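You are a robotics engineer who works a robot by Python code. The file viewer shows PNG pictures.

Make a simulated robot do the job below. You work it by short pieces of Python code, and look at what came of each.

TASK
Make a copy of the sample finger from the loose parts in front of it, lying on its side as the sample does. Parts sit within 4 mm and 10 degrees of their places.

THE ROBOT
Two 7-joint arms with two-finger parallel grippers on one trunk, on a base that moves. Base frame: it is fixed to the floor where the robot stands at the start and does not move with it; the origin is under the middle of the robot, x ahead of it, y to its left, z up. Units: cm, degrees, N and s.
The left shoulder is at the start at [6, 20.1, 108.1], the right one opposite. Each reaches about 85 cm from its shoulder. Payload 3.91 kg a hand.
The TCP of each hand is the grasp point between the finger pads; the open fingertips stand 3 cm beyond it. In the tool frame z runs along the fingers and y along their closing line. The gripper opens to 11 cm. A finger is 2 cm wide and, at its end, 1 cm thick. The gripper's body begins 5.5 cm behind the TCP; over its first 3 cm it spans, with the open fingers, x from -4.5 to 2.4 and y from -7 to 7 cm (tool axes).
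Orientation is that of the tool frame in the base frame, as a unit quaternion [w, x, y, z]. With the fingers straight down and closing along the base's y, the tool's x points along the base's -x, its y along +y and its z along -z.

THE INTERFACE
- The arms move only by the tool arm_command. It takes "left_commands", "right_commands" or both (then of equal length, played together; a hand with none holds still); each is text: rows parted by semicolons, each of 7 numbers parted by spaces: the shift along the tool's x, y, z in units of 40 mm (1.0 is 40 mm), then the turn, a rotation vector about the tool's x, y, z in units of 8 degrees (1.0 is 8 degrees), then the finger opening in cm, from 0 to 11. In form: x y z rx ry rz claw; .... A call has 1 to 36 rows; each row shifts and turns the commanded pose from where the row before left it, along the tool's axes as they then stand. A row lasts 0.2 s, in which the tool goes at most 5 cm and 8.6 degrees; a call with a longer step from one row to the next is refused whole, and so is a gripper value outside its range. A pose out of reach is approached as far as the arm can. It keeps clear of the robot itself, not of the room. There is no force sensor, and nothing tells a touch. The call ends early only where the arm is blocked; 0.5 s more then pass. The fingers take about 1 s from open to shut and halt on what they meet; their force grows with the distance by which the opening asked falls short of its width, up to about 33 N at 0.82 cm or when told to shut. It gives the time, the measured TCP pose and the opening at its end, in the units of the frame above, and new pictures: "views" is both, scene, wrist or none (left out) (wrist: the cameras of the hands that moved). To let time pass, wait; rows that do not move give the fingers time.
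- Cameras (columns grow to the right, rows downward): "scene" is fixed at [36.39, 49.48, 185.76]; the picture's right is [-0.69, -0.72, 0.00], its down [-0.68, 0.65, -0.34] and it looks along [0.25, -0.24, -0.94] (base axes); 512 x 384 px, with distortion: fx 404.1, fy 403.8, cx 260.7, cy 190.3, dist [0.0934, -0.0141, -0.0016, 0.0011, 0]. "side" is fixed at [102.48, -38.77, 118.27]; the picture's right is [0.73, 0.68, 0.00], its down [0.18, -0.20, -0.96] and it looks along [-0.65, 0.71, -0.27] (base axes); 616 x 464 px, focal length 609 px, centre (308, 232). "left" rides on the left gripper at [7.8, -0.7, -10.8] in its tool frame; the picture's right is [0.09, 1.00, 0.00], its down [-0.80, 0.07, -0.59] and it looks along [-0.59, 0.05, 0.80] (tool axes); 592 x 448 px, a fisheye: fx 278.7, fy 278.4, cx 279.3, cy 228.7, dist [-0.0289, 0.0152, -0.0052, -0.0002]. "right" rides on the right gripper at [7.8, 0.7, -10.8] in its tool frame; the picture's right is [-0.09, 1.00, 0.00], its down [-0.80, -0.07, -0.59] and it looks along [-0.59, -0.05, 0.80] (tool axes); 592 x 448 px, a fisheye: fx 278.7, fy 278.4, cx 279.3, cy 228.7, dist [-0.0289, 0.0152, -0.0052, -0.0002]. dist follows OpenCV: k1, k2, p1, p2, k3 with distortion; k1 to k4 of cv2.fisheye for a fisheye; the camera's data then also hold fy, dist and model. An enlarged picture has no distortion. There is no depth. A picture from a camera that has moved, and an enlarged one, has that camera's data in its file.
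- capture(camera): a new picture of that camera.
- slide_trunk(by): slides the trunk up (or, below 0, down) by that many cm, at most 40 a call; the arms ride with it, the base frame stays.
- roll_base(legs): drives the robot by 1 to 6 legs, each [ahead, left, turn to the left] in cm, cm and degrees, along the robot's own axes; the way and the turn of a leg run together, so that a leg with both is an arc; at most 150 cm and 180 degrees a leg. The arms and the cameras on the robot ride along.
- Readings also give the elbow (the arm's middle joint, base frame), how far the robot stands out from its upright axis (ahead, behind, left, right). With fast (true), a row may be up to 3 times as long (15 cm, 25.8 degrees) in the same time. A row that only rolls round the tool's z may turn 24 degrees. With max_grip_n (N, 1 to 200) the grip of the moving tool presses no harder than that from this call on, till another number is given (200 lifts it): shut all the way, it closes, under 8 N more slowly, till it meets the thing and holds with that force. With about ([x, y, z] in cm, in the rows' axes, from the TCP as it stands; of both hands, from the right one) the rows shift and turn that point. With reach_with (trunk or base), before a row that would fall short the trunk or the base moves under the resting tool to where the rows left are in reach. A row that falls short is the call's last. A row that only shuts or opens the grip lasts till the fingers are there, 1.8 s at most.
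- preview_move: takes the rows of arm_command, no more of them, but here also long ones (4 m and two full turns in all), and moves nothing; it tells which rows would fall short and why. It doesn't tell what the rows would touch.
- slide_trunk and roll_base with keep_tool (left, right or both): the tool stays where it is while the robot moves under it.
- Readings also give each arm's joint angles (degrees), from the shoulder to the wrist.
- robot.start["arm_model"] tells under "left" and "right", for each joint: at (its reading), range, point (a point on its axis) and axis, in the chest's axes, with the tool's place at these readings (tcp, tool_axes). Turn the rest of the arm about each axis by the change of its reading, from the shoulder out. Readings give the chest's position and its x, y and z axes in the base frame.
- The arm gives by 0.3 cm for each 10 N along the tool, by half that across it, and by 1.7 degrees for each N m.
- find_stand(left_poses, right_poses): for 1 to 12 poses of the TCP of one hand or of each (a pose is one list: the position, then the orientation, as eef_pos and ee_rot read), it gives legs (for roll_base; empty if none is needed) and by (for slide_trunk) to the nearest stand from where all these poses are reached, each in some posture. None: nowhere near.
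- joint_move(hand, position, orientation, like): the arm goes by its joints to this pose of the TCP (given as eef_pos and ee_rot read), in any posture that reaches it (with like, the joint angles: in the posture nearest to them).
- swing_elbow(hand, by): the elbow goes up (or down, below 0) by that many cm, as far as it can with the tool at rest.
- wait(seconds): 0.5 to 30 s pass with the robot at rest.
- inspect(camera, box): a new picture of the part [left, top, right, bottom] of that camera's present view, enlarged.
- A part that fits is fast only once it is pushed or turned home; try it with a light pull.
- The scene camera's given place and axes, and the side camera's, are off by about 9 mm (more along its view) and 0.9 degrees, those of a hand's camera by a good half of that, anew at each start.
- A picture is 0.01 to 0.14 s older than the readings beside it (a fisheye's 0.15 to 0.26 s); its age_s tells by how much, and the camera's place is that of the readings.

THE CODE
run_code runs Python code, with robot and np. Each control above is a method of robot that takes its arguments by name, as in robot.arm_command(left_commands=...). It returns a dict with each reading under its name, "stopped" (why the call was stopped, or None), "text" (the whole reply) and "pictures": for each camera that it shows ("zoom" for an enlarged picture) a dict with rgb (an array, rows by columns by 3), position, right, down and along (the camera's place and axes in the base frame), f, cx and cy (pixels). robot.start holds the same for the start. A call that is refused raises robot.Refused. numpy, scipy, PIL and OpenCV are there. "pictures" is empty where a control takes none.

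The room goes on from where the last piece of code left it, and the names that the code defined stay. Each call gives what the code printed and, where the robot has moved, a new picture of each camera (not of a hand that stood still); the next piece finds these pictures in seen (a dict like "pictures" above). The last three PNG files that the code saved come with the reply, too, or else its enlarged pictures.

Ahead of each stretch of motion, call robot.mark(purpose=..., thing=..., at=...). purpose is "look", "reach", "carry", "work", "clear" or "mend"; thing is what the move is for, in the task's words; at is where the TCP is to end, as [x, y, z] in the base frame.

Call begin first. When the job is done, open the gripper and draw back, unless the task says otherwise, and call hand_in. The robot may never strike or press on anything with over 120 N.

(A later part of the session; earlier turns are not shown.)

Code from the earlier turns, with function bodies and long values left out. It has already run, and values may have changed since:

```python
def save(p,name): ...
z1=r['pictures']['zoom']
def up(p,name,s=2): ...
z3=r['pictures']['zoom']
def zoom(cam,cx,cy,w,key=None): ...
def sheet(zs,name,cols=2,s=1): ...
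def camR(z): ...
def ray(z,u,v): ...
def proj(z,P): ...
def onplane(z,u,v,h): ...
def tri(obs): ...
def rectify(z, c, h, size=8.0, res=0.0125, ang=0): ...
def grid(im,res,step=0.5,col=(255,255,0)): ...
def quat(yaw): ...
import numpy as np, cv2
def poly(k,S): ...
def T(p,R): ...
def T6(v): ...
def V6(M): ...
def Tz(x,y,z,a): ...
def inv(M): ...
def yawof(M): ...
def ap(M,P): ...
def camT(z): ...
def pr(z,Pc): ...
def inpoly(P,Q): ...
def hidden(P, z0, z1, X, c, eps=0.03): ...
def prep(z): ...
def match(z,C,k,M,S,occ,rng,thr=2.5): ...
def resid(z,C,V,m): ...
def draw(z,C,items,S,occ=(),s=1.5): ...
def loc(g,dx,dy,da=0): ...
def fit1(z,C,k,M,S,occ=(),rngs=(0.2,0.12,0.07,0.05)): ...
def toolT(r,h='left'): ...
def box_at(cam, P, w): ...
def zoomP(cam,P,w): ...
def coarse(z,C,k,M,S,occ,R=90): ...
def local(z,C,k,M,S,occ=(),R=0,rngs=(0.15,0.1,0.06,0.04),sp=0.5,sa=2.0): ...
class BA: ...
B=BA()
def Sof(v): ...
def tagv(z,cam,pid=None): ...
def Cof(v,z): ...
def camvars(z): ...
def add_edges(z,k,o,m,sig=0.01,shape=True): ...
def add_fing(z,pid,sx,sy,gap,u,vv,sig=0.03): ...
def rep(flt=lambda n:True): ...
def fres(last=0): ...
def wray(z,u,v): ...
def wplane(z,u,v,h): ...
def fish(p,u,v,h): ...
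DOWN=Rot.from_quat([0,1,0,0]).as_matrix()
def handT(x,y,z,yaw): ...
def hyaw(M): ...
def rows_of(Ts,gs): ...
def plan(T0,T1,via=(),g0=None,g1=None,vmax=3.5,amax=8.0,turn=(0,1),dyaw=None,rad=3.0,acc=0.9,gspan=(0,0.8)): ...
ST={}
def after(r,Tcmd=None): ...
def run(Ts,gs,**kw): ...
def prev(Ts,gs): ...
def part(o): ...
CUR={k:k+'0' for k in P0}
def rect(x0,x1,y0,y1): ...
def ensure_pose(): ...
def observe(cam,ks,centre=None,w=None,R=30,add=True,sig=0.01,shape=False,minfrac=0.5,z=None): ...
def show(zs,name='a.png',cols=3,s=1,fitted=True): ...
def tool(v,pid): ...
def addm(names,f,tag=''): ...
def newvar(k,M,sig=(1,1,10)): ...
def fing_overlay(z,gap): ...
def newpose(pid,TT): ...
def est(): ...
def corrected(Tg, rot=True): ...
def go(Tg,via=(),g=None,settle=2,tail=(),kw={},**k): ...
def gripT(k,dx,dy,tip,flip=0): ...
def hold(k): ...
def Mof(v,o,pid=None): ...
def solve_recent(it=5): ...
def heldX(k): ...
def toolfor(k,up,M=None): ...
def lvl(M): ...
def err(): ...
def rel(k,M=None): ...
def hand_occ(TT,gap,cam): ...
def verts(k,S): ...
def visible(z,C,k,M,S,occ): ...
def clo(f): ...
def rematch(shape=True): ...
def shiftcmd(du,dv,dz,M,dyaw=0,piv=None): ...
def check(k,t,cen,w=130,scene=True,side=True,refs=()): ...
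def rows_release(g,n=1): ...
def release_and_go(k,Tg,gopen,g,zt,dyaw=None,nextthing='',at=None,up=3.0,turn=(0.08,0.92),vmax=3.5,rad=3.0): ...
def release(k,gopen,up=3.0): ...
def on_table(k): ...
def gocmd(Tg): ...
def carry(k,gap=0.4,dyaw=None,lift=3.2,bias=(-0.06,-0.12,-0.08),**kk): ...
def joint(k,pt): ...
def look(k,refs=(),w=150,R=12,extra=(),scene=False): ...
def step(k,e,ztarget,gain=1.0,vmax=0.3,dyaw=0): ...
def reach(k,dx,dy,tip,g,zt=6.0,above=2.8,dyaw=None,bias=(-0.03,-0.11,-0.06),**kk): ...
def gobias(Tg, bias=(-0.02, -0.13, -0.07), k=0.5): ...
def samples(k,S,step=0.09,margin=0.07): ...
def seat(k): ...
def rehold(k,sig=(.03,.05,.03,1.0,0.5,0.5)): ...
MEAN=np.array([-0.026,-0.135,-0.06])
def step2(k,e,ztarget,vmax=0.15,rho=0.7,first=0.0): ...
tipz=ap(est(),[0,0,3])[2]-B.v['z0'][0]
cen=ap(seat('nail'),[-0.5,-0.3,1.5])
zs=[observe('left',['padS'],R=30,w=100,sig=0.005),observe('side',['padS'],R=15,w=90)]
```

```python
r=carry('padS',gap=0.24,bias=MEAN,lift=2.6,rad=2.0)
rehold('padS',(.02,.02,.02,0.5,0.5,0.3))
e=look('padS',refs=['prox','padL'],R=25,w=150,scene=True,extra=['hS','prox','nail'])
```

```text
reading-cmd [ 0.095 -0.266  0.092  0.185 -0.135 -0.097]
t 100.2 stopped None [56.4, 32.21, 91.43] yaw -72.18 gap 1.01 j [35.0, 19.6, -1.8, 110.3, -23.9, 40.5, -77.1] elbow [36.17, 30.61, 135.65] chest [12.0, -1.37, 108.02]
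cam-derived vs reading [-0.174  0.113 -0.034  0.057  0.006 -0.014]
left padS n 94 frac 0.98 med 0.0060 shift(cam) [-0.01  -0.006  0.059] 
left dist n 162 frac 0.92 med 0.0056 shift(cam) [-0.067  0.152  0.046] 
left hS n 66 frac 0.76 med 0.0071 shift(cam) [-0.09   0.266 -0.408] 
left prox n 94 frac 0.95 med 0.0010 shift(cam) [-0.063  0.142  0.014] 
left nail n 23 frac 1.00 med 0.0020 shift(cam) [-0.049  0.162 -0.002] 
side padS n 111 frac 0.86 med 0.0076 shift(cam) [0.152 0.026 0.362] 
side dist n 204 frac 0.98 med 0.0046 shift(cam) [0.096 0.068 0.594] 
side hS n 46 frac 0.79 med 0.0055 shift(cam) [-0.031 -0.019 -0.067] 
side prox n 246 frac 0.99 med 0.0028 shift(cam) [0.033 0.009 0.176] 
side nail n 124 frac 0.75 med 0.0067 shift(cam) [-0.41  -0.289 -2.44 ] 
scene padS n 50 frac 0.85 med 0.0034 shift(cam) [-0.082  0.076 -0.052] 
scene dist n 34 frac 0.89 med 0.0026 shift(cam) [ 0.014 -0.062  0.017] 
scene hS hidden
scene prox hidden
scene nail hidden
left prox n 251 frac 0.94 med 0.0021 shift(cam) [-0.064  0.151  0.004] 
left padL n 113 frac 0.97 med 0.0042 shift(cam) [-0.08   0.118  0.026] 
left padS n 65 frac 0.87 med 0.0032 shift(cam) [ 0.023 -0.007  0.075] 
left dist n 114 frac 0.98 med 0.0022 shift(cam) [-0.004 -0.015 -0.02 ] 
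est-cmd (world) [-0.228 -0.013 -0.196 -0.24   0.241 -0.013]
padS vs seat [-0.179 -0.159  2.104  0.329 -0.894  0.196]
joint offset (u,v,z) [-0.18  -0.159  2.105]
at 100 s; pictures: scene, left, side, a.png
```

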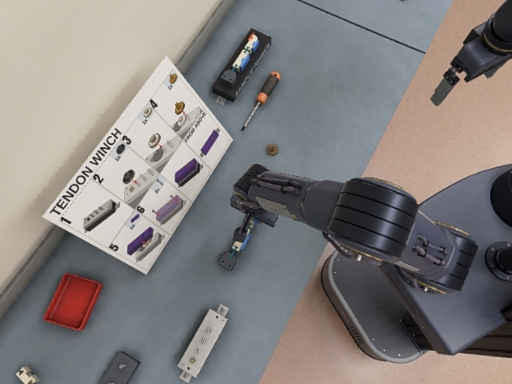

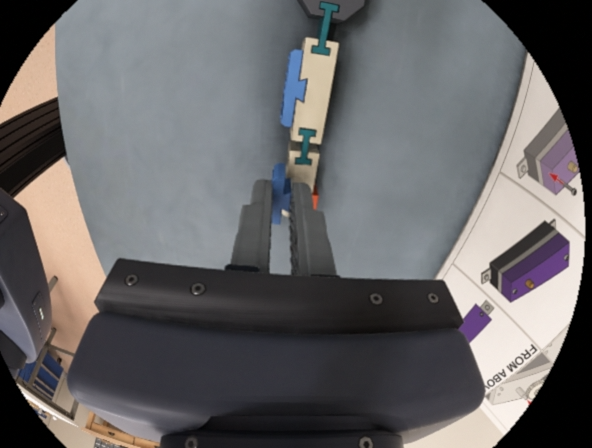

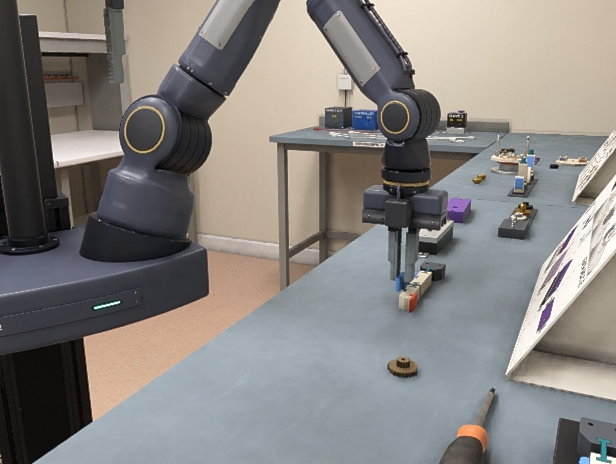

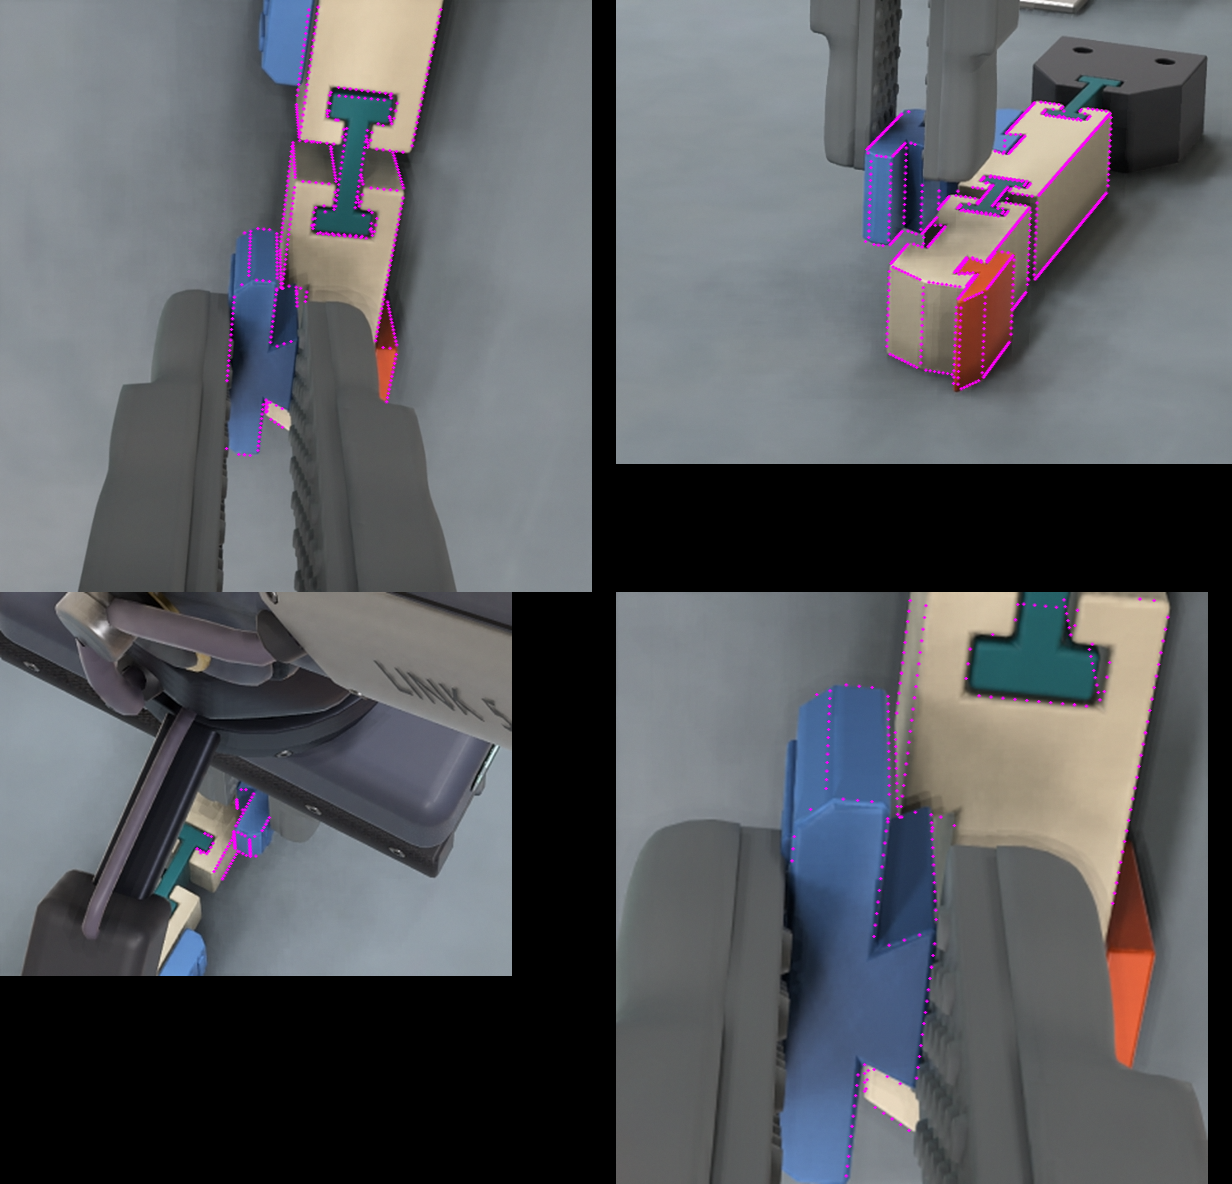

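```python
M=seat('padS'); dev=M[:3,:3].T@(est()[:3,3]-ST['cmd'][:3,3]-MEAN); ep=e-0.4*dev; print(dev,ep)
Tg=shiftcmd(-ep[0],-ep[1],2.1-ep[2],M)
r=run([ST['cmd'],Tg,Tg,Tg],[ST['g']]*3)
e=look('padS',refs=['prox','padL'],R=15,w=150,scene=True,extra=['hS','prox'])
```

```text
[-0.177 -0.156 -0.136] [-0.109 -0.096  2.159]
reading-cmd [ 0.034 -0.028  0.102  0.185 -0.135 -0.097]
t 100.9 stopped None [56.77, 32.15, 91.36] yaw -72.18 gap 1.01 j [34.8, 19.9, -1.7, 110.0, -24.0, 40.6, -76.7] elbow [36.29, 30.62, 135.77] chest [12.0, -1.37, 108.02]
cam-derived vs reading [-0.063 -0.066 -0.121 -0.055  0.04   0.006]
left padS n 86 frac 0.90 med 0.0064 shift(cam) [ 0.016 -0.014  0.075] 
left dist n 165 frac 0.94 med 0.0052 shift(cam) [ 0.005  0.106 -0.061] 
left hS n 65 frac 0.78 med 0.0071 shift(cam) [-0.031  0.245 -0.489] 
left prox n 97 frac 0.95 med 0.0014 shift(cam) [ 0.006  0.112 -0.073] 
side padS n 107 frac 0.82 med 0.0070 shift(cam) [0.097 0.152 0.351] 
side dist n 192 frac 0.99 med 0.0055 shift(cam) [0.118 0.07  0.683] 
side hS n 44 frac 0.92 med 0.0109 shift(cam) [ 0.025 -0.019 -0.006] 
side prox n 244 frac 0.99 med 0.0028 shift(cam) [0.026 0.006 0.142] 
scene padS n 49 frac 0.80 med 0.0032 shift(cam) [-0.009 -0.008  0.013] 
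scene dist n 35 frac 0.95 med 0.0037 shift(cam) [-0.011 -0.069  0.009] 
scene hS hidden
scene prox hidden
left prox n 277 frac 0.91 med 0.0028 shift(cam) [ 0.004  0.104 -0.056] 
left padL n 121 frac 0.99 med 0.0032 shift(cam) [-0.02   0.147 -0.007] 
left padS n 85 frac 0.93 med 0.0059 shift(cam) [ 0.004 -0.012  0.069] 
left dist n 101 frac 1.00 med 0.0017 shift(cam) [ 0.009 -0.024  0.003] 
est-cmd (world) [-0.199 -0.044 -0.175 -0.129  0.308  0.102]
padS vs seat [-0.036 -0.043  2.061  0.206 -0.885  0.638]
joint offset (u,v,z) [-0.039 -0.043  2.062]
at 101 s; pictures: scene, side, a.png
```

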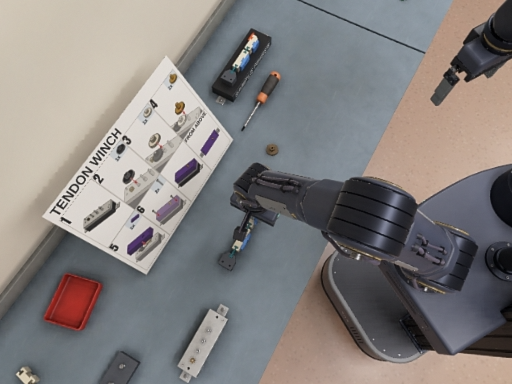

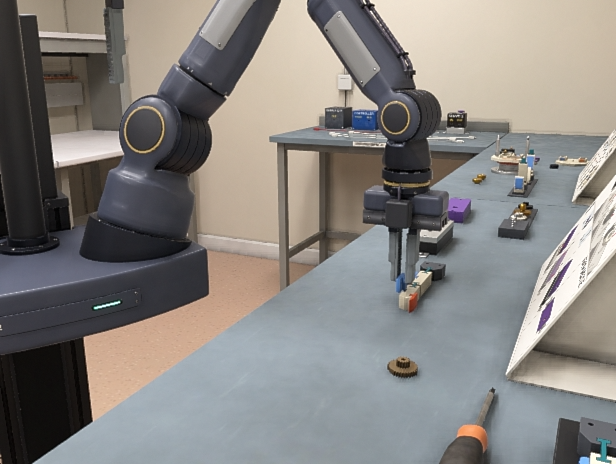

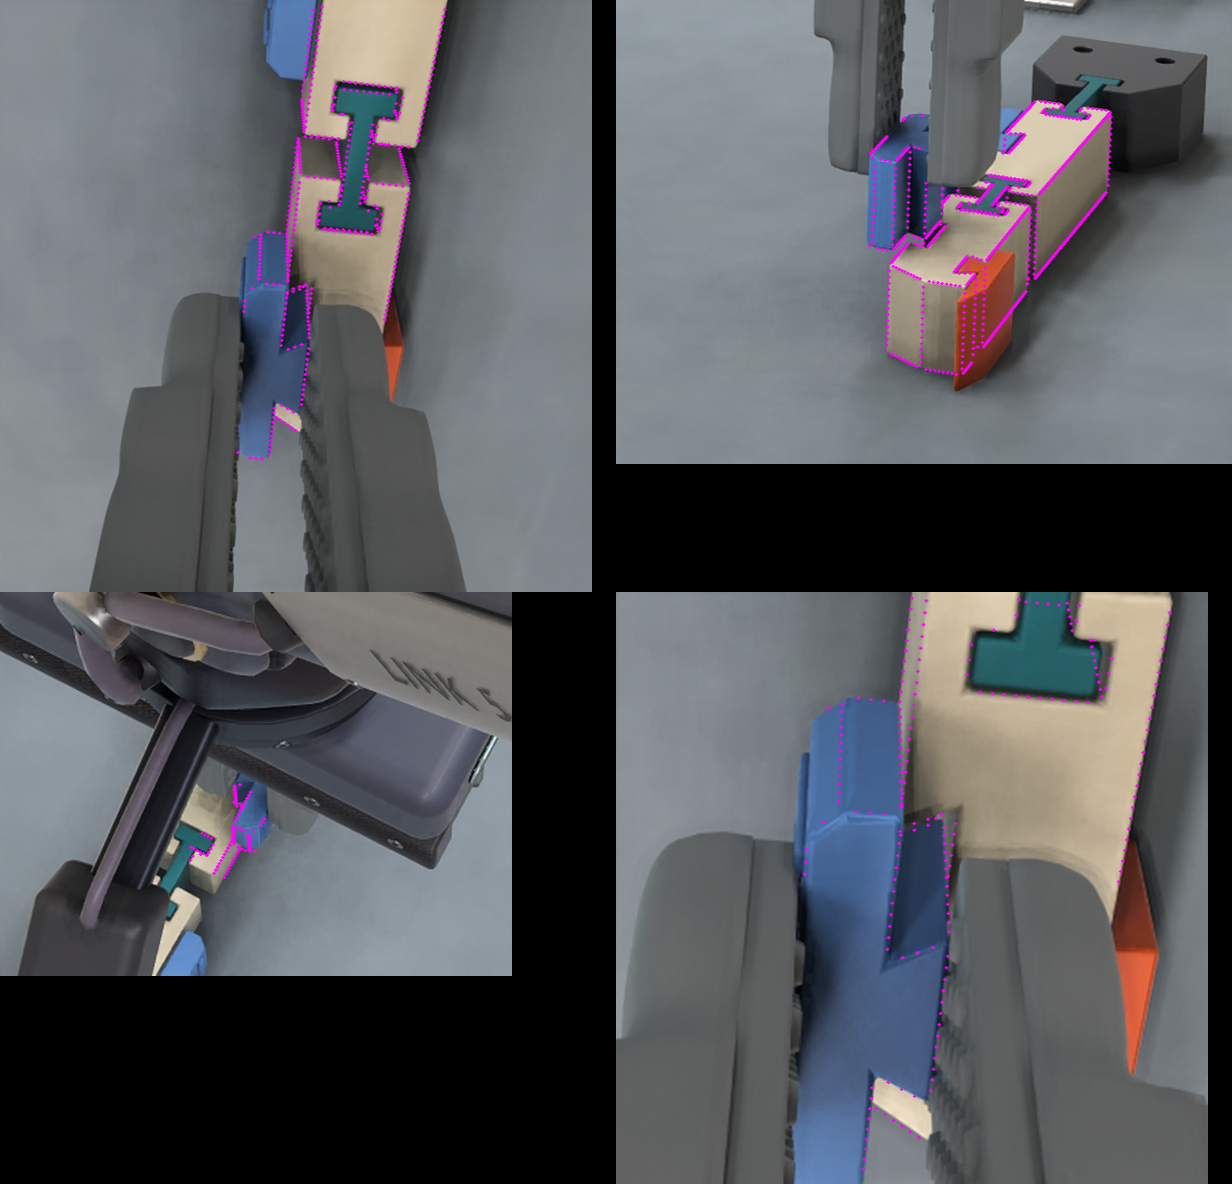

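```python
MEAN=np.array([-0.18,-0.045,-0.16])
r=step2('padS',e,1.6,vmax=0.1,rho=0.5)
rehold('padS',(.03,.03,.03,1.0,1.0,0.5)); newvar('dist',part(CUR['dist']),(0.08,0.08,1.5)); newvar('hS',part(CUR['hS']),(0.08,0.08,2))
e=look('padS',refs=['prox','padL'],w=150,extra=['hS','prox'],scene=True); print('in hand change',B.v[CUR['padS']])
```

```text
dev [-0.007 -0.018 -0.015] shift [0.035 0.034] -0.4692365013005988
reading-cmd [ 0.058  0.007  0.063  0.185 -0.135 -0.097]
t 102.6 stopped None [56.84, 32.16, 90.93] yaw -72.18 gap 1.01 j [34.8, 20.7, -1.9, 109.9, -24.2, 39.9, -76.5] elbow [36.67, 30.74, 135.34] chest [12.0, -1.37, 108.02]
cam-derived vs reading [-0.083  0.035 -0.017 -0.117  0.076 -0.019]
left padS n 81 frac 0.91 med 0.0066 shift(cam) [ 0.022 -0.01   0.054] 
left dist n 156 frac 0.96 med 0.0046 shift(cam) [ 0.108  0.038 -0.01 ] 
left hS n 98 frac 0.86 med 0.0061 shift(cam) [ 0.075  0.205 -0.575] 
left prox n 102 frac 0.94 med 0.0014 shift(cam) [ 0.047  0.042 -0.044] 
side padS n 57 frac 0.76 med 0.0081 shift(cam) [-0.005  0.08   0.018] 
side dist n 131 frac 0.98 med 0.0061 shift(cam) [0.162 0.067 0.497] 
side hS n 12 frac 0.80 med 0.0038 shift(cam) [ 0.193  0.005 -0.004] 
side prox n 222 frac 0.99 med 0.0022 shift(cam) [0.039 0.011 0.201] 
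scene padS n 50 frac 0.91 med 0.0064 shift(cam) [ 0.027 -0.013 -0.005] 
scene dist n 34 frac 1.00 med 0.0033 shift(cam) [-0.039 -0.098 -0.053] 
scene hS hidden
scene prox hidden
left prox n 320 frac 0.91 med 0.0031 shift(cam) [ 0.045  0.036 -0.024] 
left padL n 108 frac 0.73 med 0.0108 shift(cam) [ 0.004  0.474 -1.16 ] 
left padS n 83 frac 0.93 med 0.0041 shift(cam) [-0.005 -0.008  0.036] 
left dist n 81 frac 1.00 med 0.0017 shift(cam) [-0.011 -0.015 -0.015] 
est-cmd (world) [-0.087 -0.016 -0.102 -0.454  0.25   0.313]
padS vs seat [ 0.028  0.044  1.598  0.515 -0.954  0.334]
joint offset (u,v,z) [0.027 0.044 1.6  ]
in hand change [ 0.028  0.022 -0.067  0.359  0.257  0.069]
at 103 s; pictures: scene, left, side, a.png
```

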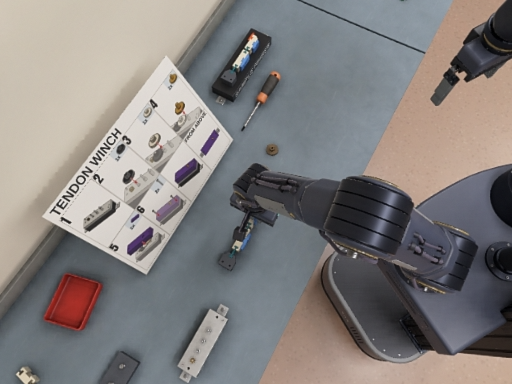

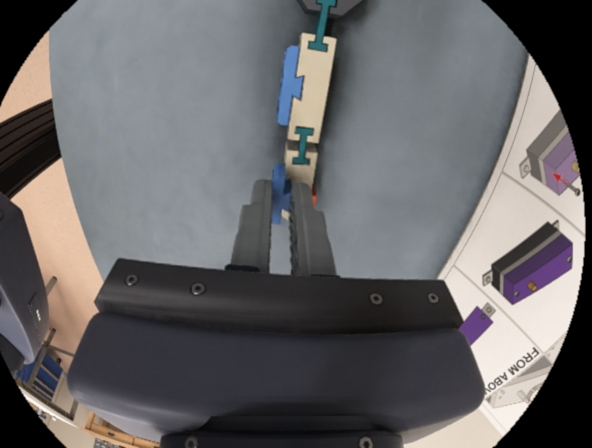

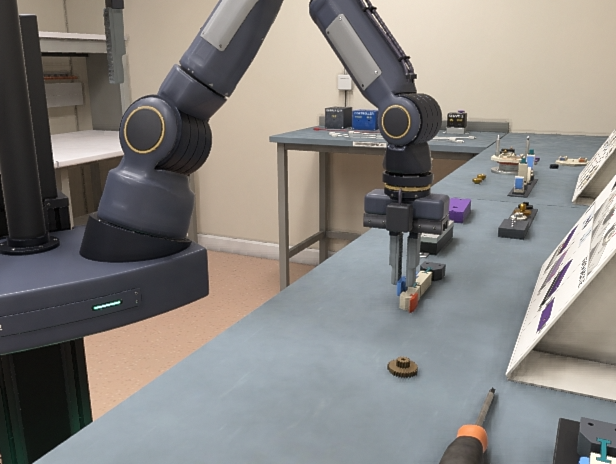

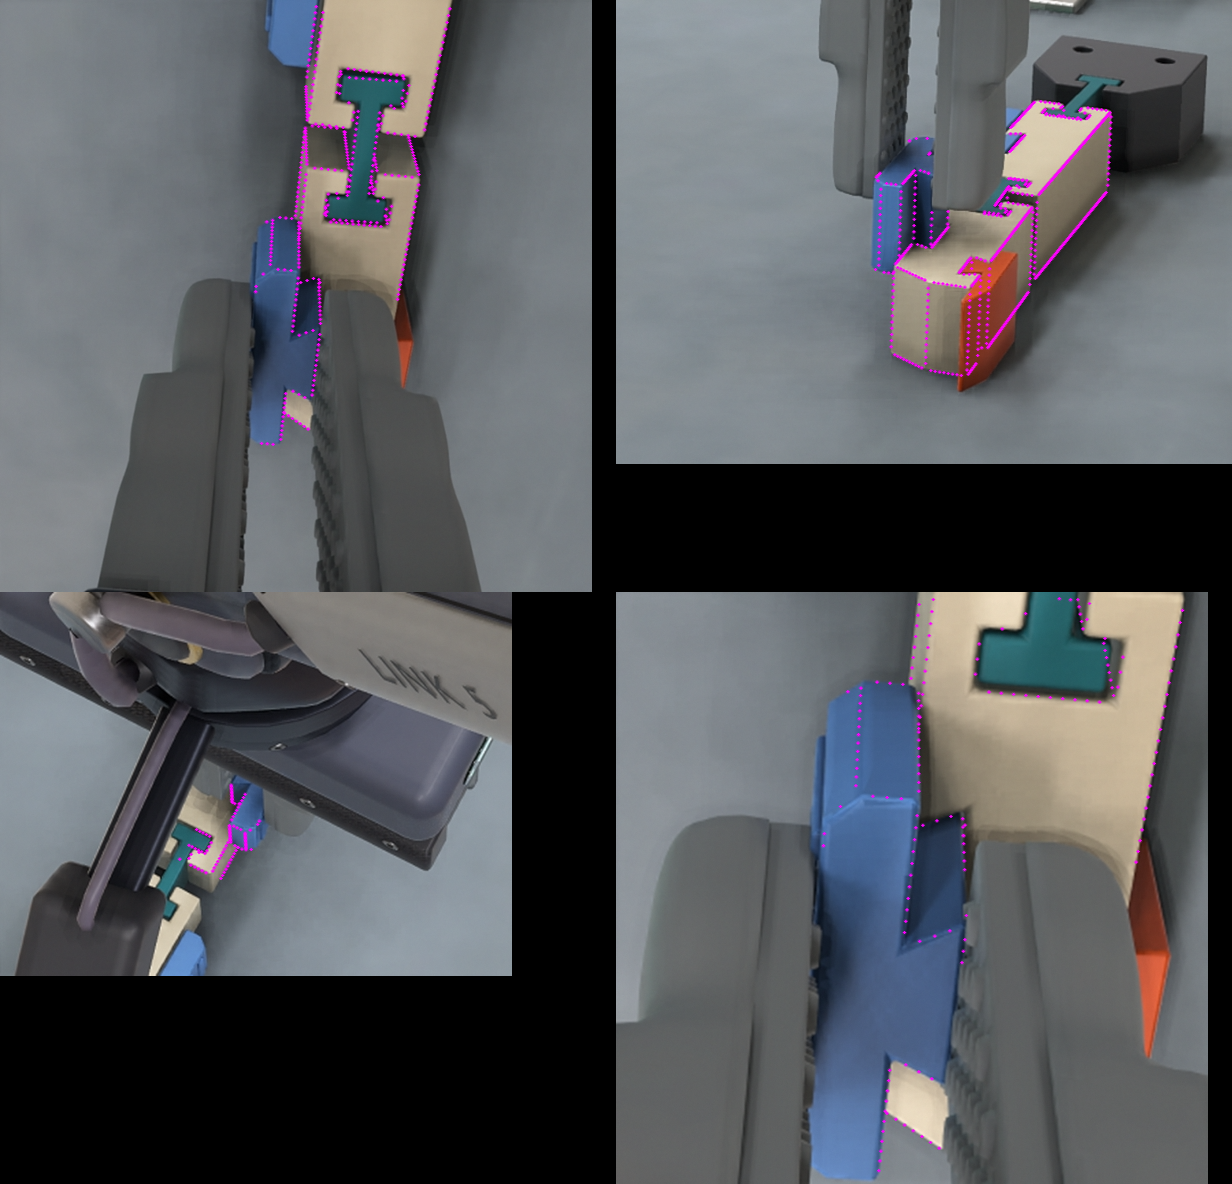

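```python
tipz=ap(est(),[0,0,3])[2]-B.v['z0'][0]; print('tip',tipz)
r=go(shiftcmd(0.0,-0.07,-(tipz-1.95-0.2),seat('padS')),vmax=0.3,acc=0.3,settle=0)
robot.mark(purpose='clear',thing='short pad',at=[float(x) for x in ST['cmd'][:3,3]])
r=run([ST['cmd']]*4,[2.6]*3)
newvar('padS',seat('padS'),(0.1,0.1,2))
for k in ['prox','hS','dist','nail']: newvar(k,part(CUR[k]),(0.1,0.1,1.5))
cen=ap(seat('padS'),[0,0.6,1.5])
zs=[observe('left',['padS','dist','hS'],R=12,w=140,sig=0.005,centre=cen),observe('side',['nail','prox','hS','dist','padS'],R=6,w=90,centre=cen)]; observe('left',['prox'],R=30)
solve_recent(); rel('padS'); 
sheet(zs,'a.png',2,1.4)
```

```text
tip 2.9660222171550146
reading-cmd [-0.087 -0.221 -0.063  0.185 -0.135 -0.005]
t 103.7 stopped None [56.6, 31.93, 90.24] yaw -72.27 gap 1.01 j [34.8, 21.6, -2.2, 110.3, -24.6, 38.6, -76.1] elbow [36.92, 30.59, 135.13] chest [12.0, -1.37, 108.02]
reading-cmd [-0.075 -0.196 -0.043  0.345 -0.11  -0.005]
t 104.9 stopped None [56.62, 31.95, 90.22] yaw -72.27 gap 2.62 j [34.9, 21.7, -2.1, 110.2, -24.6, 38.6, -76.2] elbow [37.31, 30.8, 135.26] chest [12.0, -1.37, 108.02]
cam-derived vs reading [ 0.078  0.129  0.158 -0.107 -0.067 -0.143]
left padS n 90 frac 0.85 med 0.0056 shift(cam) [-0.131 -0.109  0.154] 
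left dist n 116 frac 0.94 med 0.0047 shift(cam) [-0.132 -0.093  0.038] 
left hS n 76 frac 0.59 med 0.0068 shift(cam) [-0.122  0.215 -1.098] 
side nail n 122 frac 0.84 med 0.0040 shift(cam) [ 0.058  0.02  -0.123] 
side prox n 180 frac 1.00 med 0.0018 shift(cam) [-0.    -0.005 -0.035] 
side hS hidden
side dist n 116 frac 0.97 med 0.0058 shift(cam) [-0.027  0.029  0.337] 
side padS n 82 frac 0.49 med 0.0097 shift(cam) [-0.622 -0.332 -3.246] REJECTED
left prox n 215 frac 0.93 med 0.0018 shift(cam) [-0.049 -0.09   0.018] 
padS vs seat [-0.007 -0.044  0.     0.     0.    -0.172]
at 105 s; pictures: scene, left, side, a.png
```

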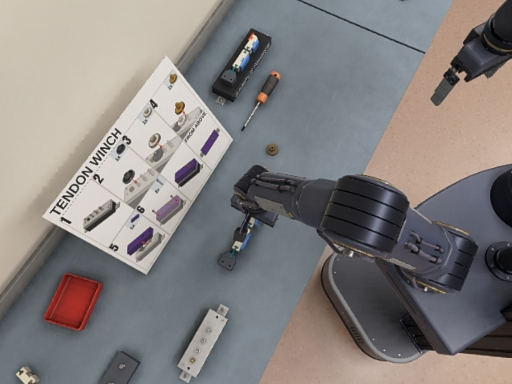

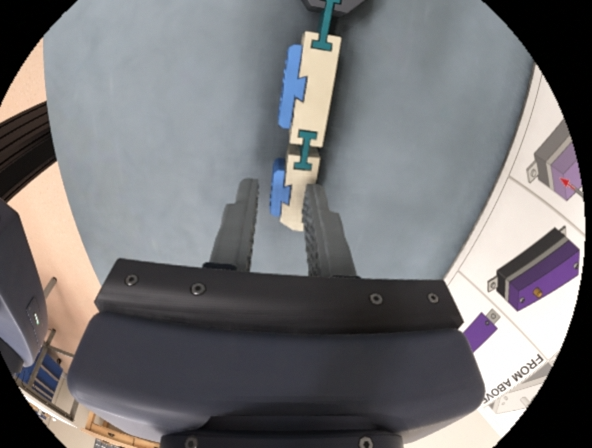

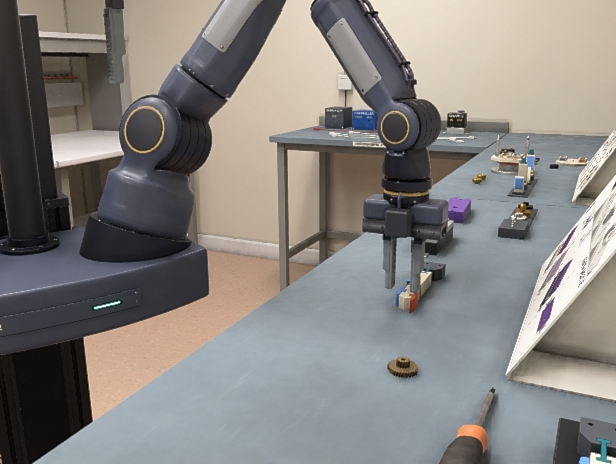

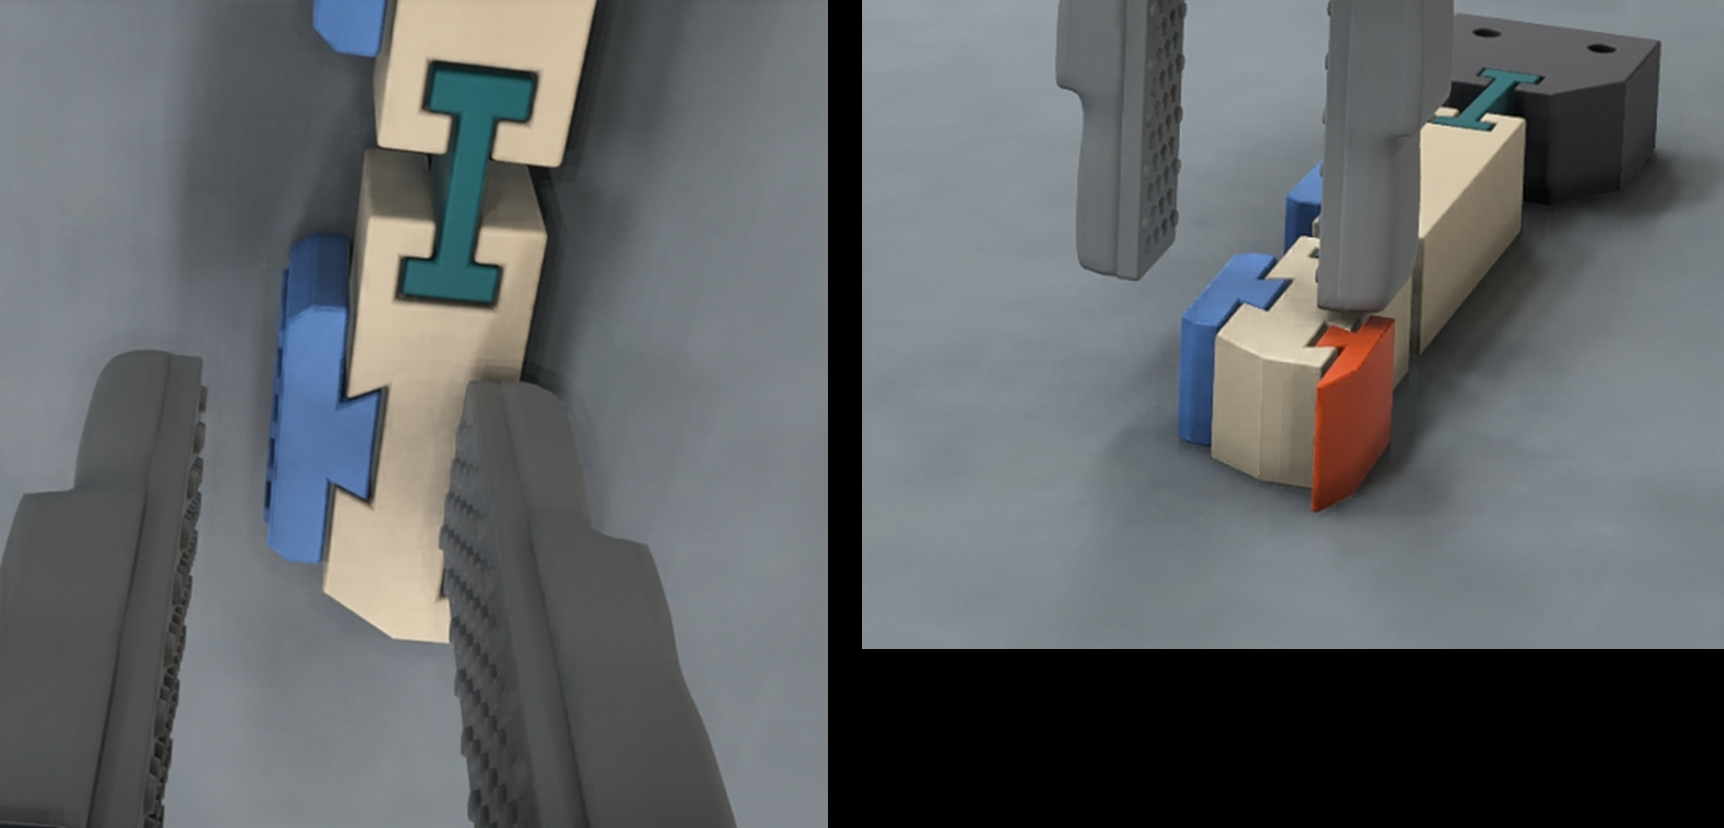

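```python
c=ST['cmd'][:3,3].copy(); Tg=handT(52,20,104,hyaw(ST['cmd']))
robot.mark(purpose='clear',thing='finished finger',at=[52,20,104])
r=go(Tg,via=[[c[0],c[1],c[2]+7]],g=8.0,rad=4,gspan=(0.3,0.9))
ks=['base','hL','prox','hS','dist','padL','padS','nail']
for k in ks: newvar(k,part(CUR[k]),(0.1,0.1,1.5))
z0=B.v['z0'][0]
za=observe('scene',ks,R=0,w=104); zb=observe('side',ks,R=0,w=100); zc=observe('left',ks,R=0,w=150)
for grp in (['base','hL'],['prox','padL','hS'],['dist','padS','nail']): observe('scene',grp,R=0,w=55)
solve_recent()
Bm=part(CUR['base']); S=Sof(B.v); sc_=(S['nd']+S['sd'])/2
ideal={'base':Tz(0,0,0,0)}; x=-sc_+S['LL']/2-S['ht']/2; ideal['hL']=Tz(x,0,0,0); x+=S['LL']/2-S['ht']/2-sc_+S['pL']/2; ideal['prox']=Tz(x,0,0,0); ideal['padL']=Tz(x,-S['w']-.04,0,0)
x+=S['pL']/2-sc_+S['LS']/2-S['ht']/2; ideal['hS']=Tz(x,0,0,0); x+=S['LS']/2-S['ht']/2-sc_+S['dp']; ideal['dist']=Tz(x,0,0,0); ideal['padS']=Tz(x,-S['w']-.04,0,0); ideal['nail']=Tz(x+S['dn']-S['dp'],S['w']+.04,0,0)
for k in ks: print(k,V6(inv(ideal[k])@inv(Bm)@part(CUR[k]))[[0,1,5]])
def rect2(z,c,h,ang):
    C=Cof(B.v,z); q=dict(z); q['position']=C[:3,3]; q['right'],q['down'],q['along']=C[:3,0],C[:3,1],C[:3,2]
    return np.rot90(rectify(q,c,h,20,0.016,ang)[:,425:825],-1).copy()
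cc=ap(Bm,[5.3,0,0]); a=rect2(za,cc[:2],z0+1.95,yawof(Bm))
zs_=tagv(zoom('scene',244,60,84),'scene',ST['pid'])
o,d=wray(z1 if 'cam' in z1 else tagv(z1,'scene'),339/2,613/2); o2,d2=wray(tagv(z3,'side'),477,244)
t=np.linalg.lstsq(np.c_[d,-d2],o2-o,rcond=None)[0]; Ph=o+d*t[0]; print(Ph)
Ms=Tz(Ph[0],Ph[1],0,-73.6)@Tz(2.67,1.0,0,0)
b=rect2(zs_,ap(Ms,[5.3,0,0])[:2],Ph[2],-73.6)
sheet([b,a],'a.png',1); sheet([zb],'b.png',1,1.6)
```

```text
reading-cmd [-0.154 -0.144  0.03   0.068  0.093 -0.257]
t 107.4 stopped None [51.91, 19.81, 103.97] yaw -72.02 gap 7.94 j [18.3, -0.2, 9.3, 118.3, -23.0, 60.6, -55.3] elbow [25.57, 27.55, 139.98] chest [11.97, -1.4, 108.02]
cam-derived vs reading [ 0.061  0.104 -0.082 -0.219  0.057  0.188]
scene base n 217 frac 0.79 med 0.0072 shift(cam) [-0.01   0.06   0.077] 
scene hL n 83 frac 0.93 med 0.0105 shift(cam) [-0.167  0.439  3.173] 
scene prox n 232 frac 0.80 med 0.0060 shift(cam) [ 0.009 -0.036  0.142] 
scene hS n 72 frac 0.42 med 0.0240 shift(cam) [ 0.139 -0.564 -7.072] REJECTED
scene dist n 213 frac 0.86 med 0.0080 shift(cam) [ 0.007 -0.041  0.178] 
scene padL n 101 frac 0.73 med 0.0144 shift(cam) [-0.001  0.005 -0.017] 
scene padS n 43 frac 0.77 med 0.0062 shift(cam) [-0.028 -0.063  0.087] 
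scene nail n 92 frac 0.87 med 0.0088 shift(cam) [-0.012  0.024  1.356] 
side base n 209 frac 0.89 med 0.0054 shift(cam) [0.07  0.029 0.386] 
side hL n 50 frac 0.82 med 0.0041 shift(cam) [0.031 0.013 0.016] 
side prox n 271 frac 1.00 med 0.0022 shift(cam) [0.02  0.01  0.084] 
side hS n 43 frac 0.81 med 0.0076 shift(cam) [-0.024  0.026 -0.06 ] 
side dist n 203 frac 1.00 med 0.0035 shift(cam) [0.089 0.057 0.516] 
side padL n 58 frac 0.88 med 0.0037 shift(cam) [-0.053  0.004 -0.052] 
side padS n 70 frac 0.84 med 0.0030 shift(cam) [ 0.025  0.025 -0.004] 
side nail n 127 frac 0.86 med 0.0057 shift(cam) [ 0.009 -0.     0.037] 
left base hidden
left hL hidden
left prox n 185 frac 0.94 med 0.0026 shift(cam) [ 0.041 -0.019  0.092] 
left hS n 66 frac 0.59 med 0.0186 shift(cam) [-0.378  0.743 -0.708] 
left dist n 217 frac 0.97 med 0.0053 shift(cam) [-0.012  0.054  0.029] 
left padL n 65 frac 0.92 med 0.0051 shift(cam) [0.065 0.019 0.046] 
left padS n 72 frac 0.54 med 0.0070 shift(cam) [-0.011  0.798 -0.955] 
left nail n 92 frac 0.98 med 0.0066 shift(cam) [-0.034  0.064  0.002] 
scene base n 232 frac 0.84 med 0.0044 shift(cam) [-0.017  0.081  0.204] 
scene hL n 111 frac 0.78 med 0.0065 shift(cam) [ 0.097 -0.191 -1.099] 
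scene prox n 248 frac 0.86 med 0.0036 shift(cam) [-0.005 -0.029  0.229] 
scene padL n 59 frac 0.83 med 0.0038 shift(cam) [-0.052 -0.017 -0.001] 
scene hS n 74 frac 0.43 med 0.0160 shift(cam) [ 0.112 -0.432 -4.173] REJECTED
scene dist n 231 frac 0.94 med 0.0050 shift(cam) [ 0.004 -0.04   0.163] 
scene padS n 95 frac 0.88 med 0.0066 shift(cam) [-0.026  0.023  1.234] 
scene nail n 102 frac 0.94 med 0.0035 shift(cam) [ 0.005 -0.023  0.118] 
base [ 0.  0. -0.]
hL [ 0.06  -0.058 -1.469]
prox [-0.001 -0.047  0.658]
hS [-0.03   0.027  0.972]
dist [0.055 0.075 1.517]
padL [-0.035 -0.087 -0.207]
padS [0.081 0.031 1.747]
nail [0.015 0.185 2.259]
[90.105  9.647 89.913]
at 107 s; pictures: scene, left, side, a.png, b.png
```

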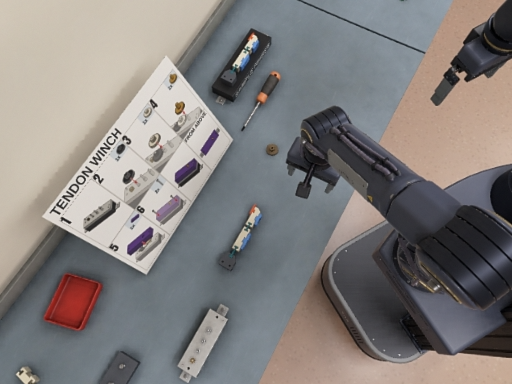

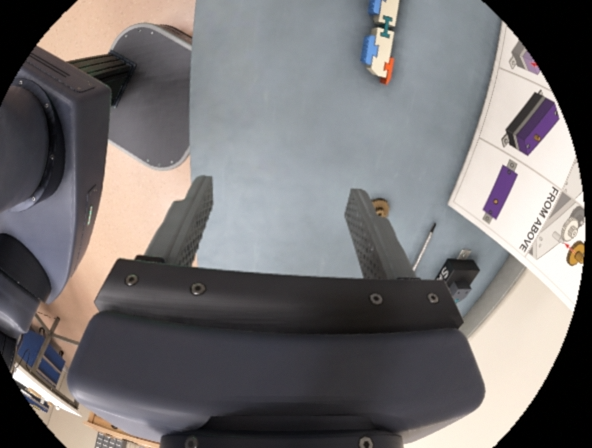

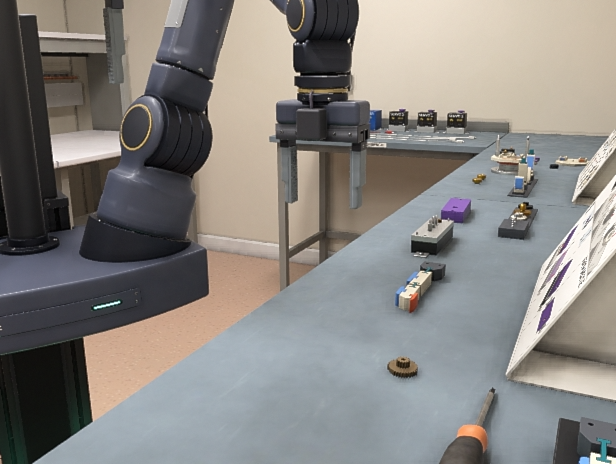

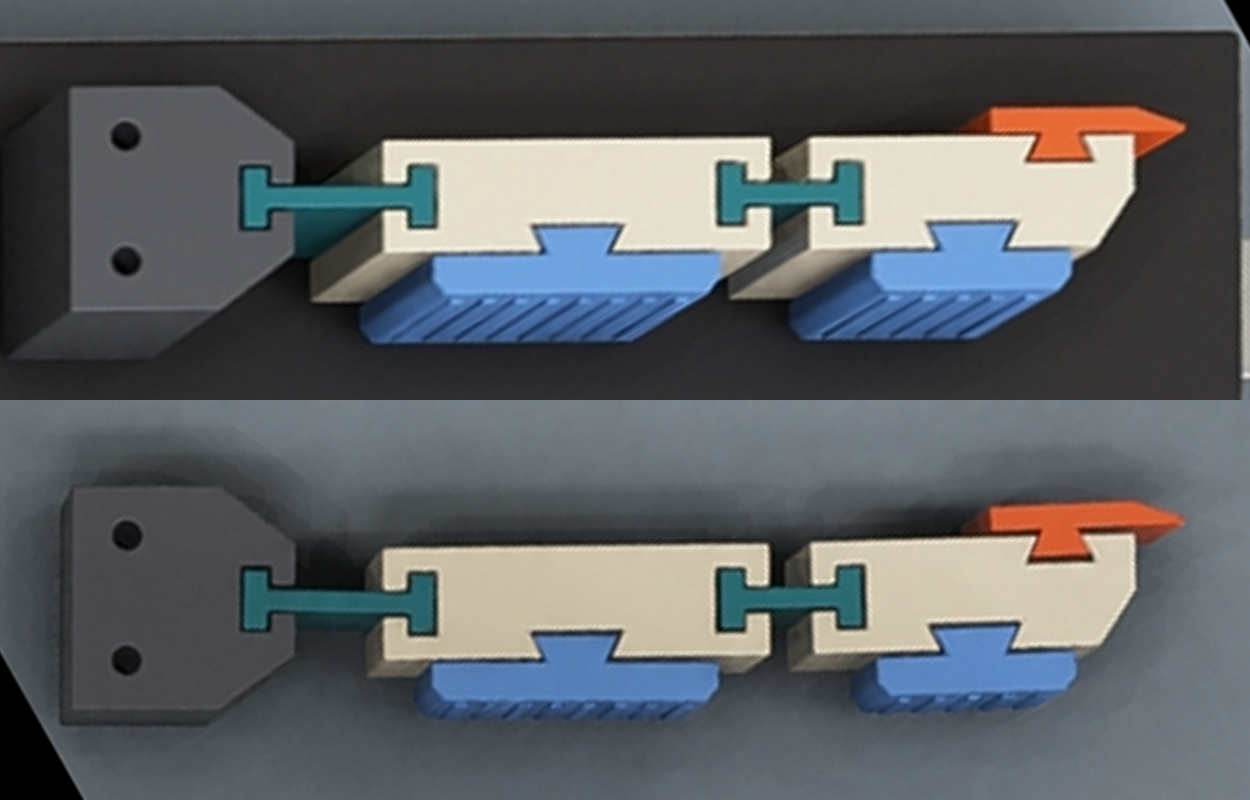

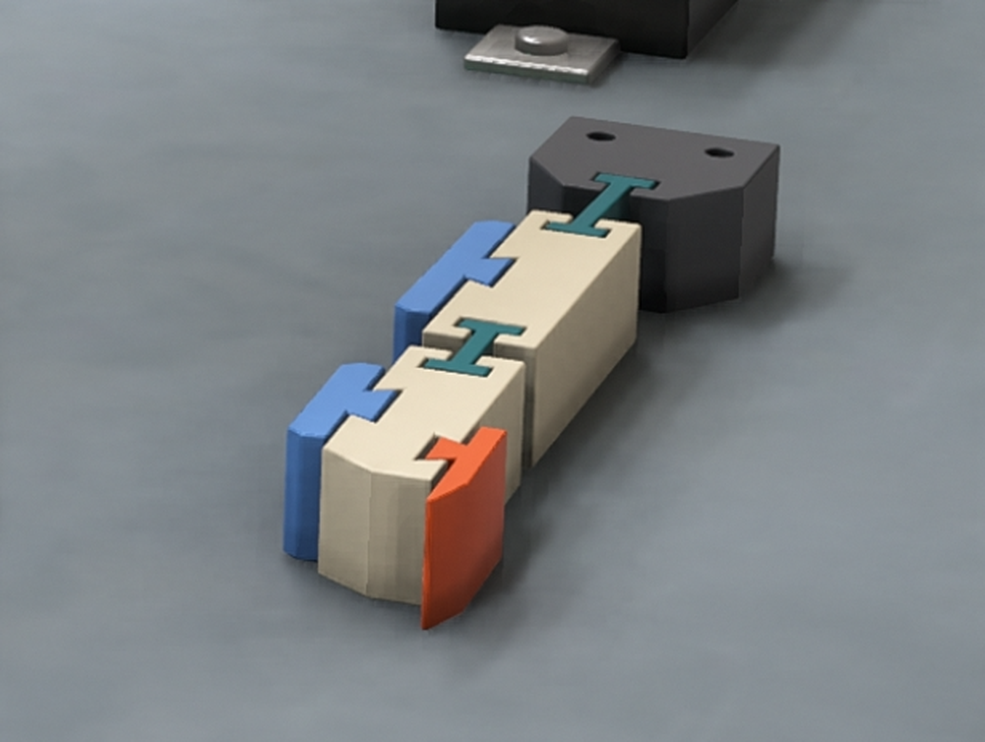

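Request:
hand_in()

```text
Handed in.
```

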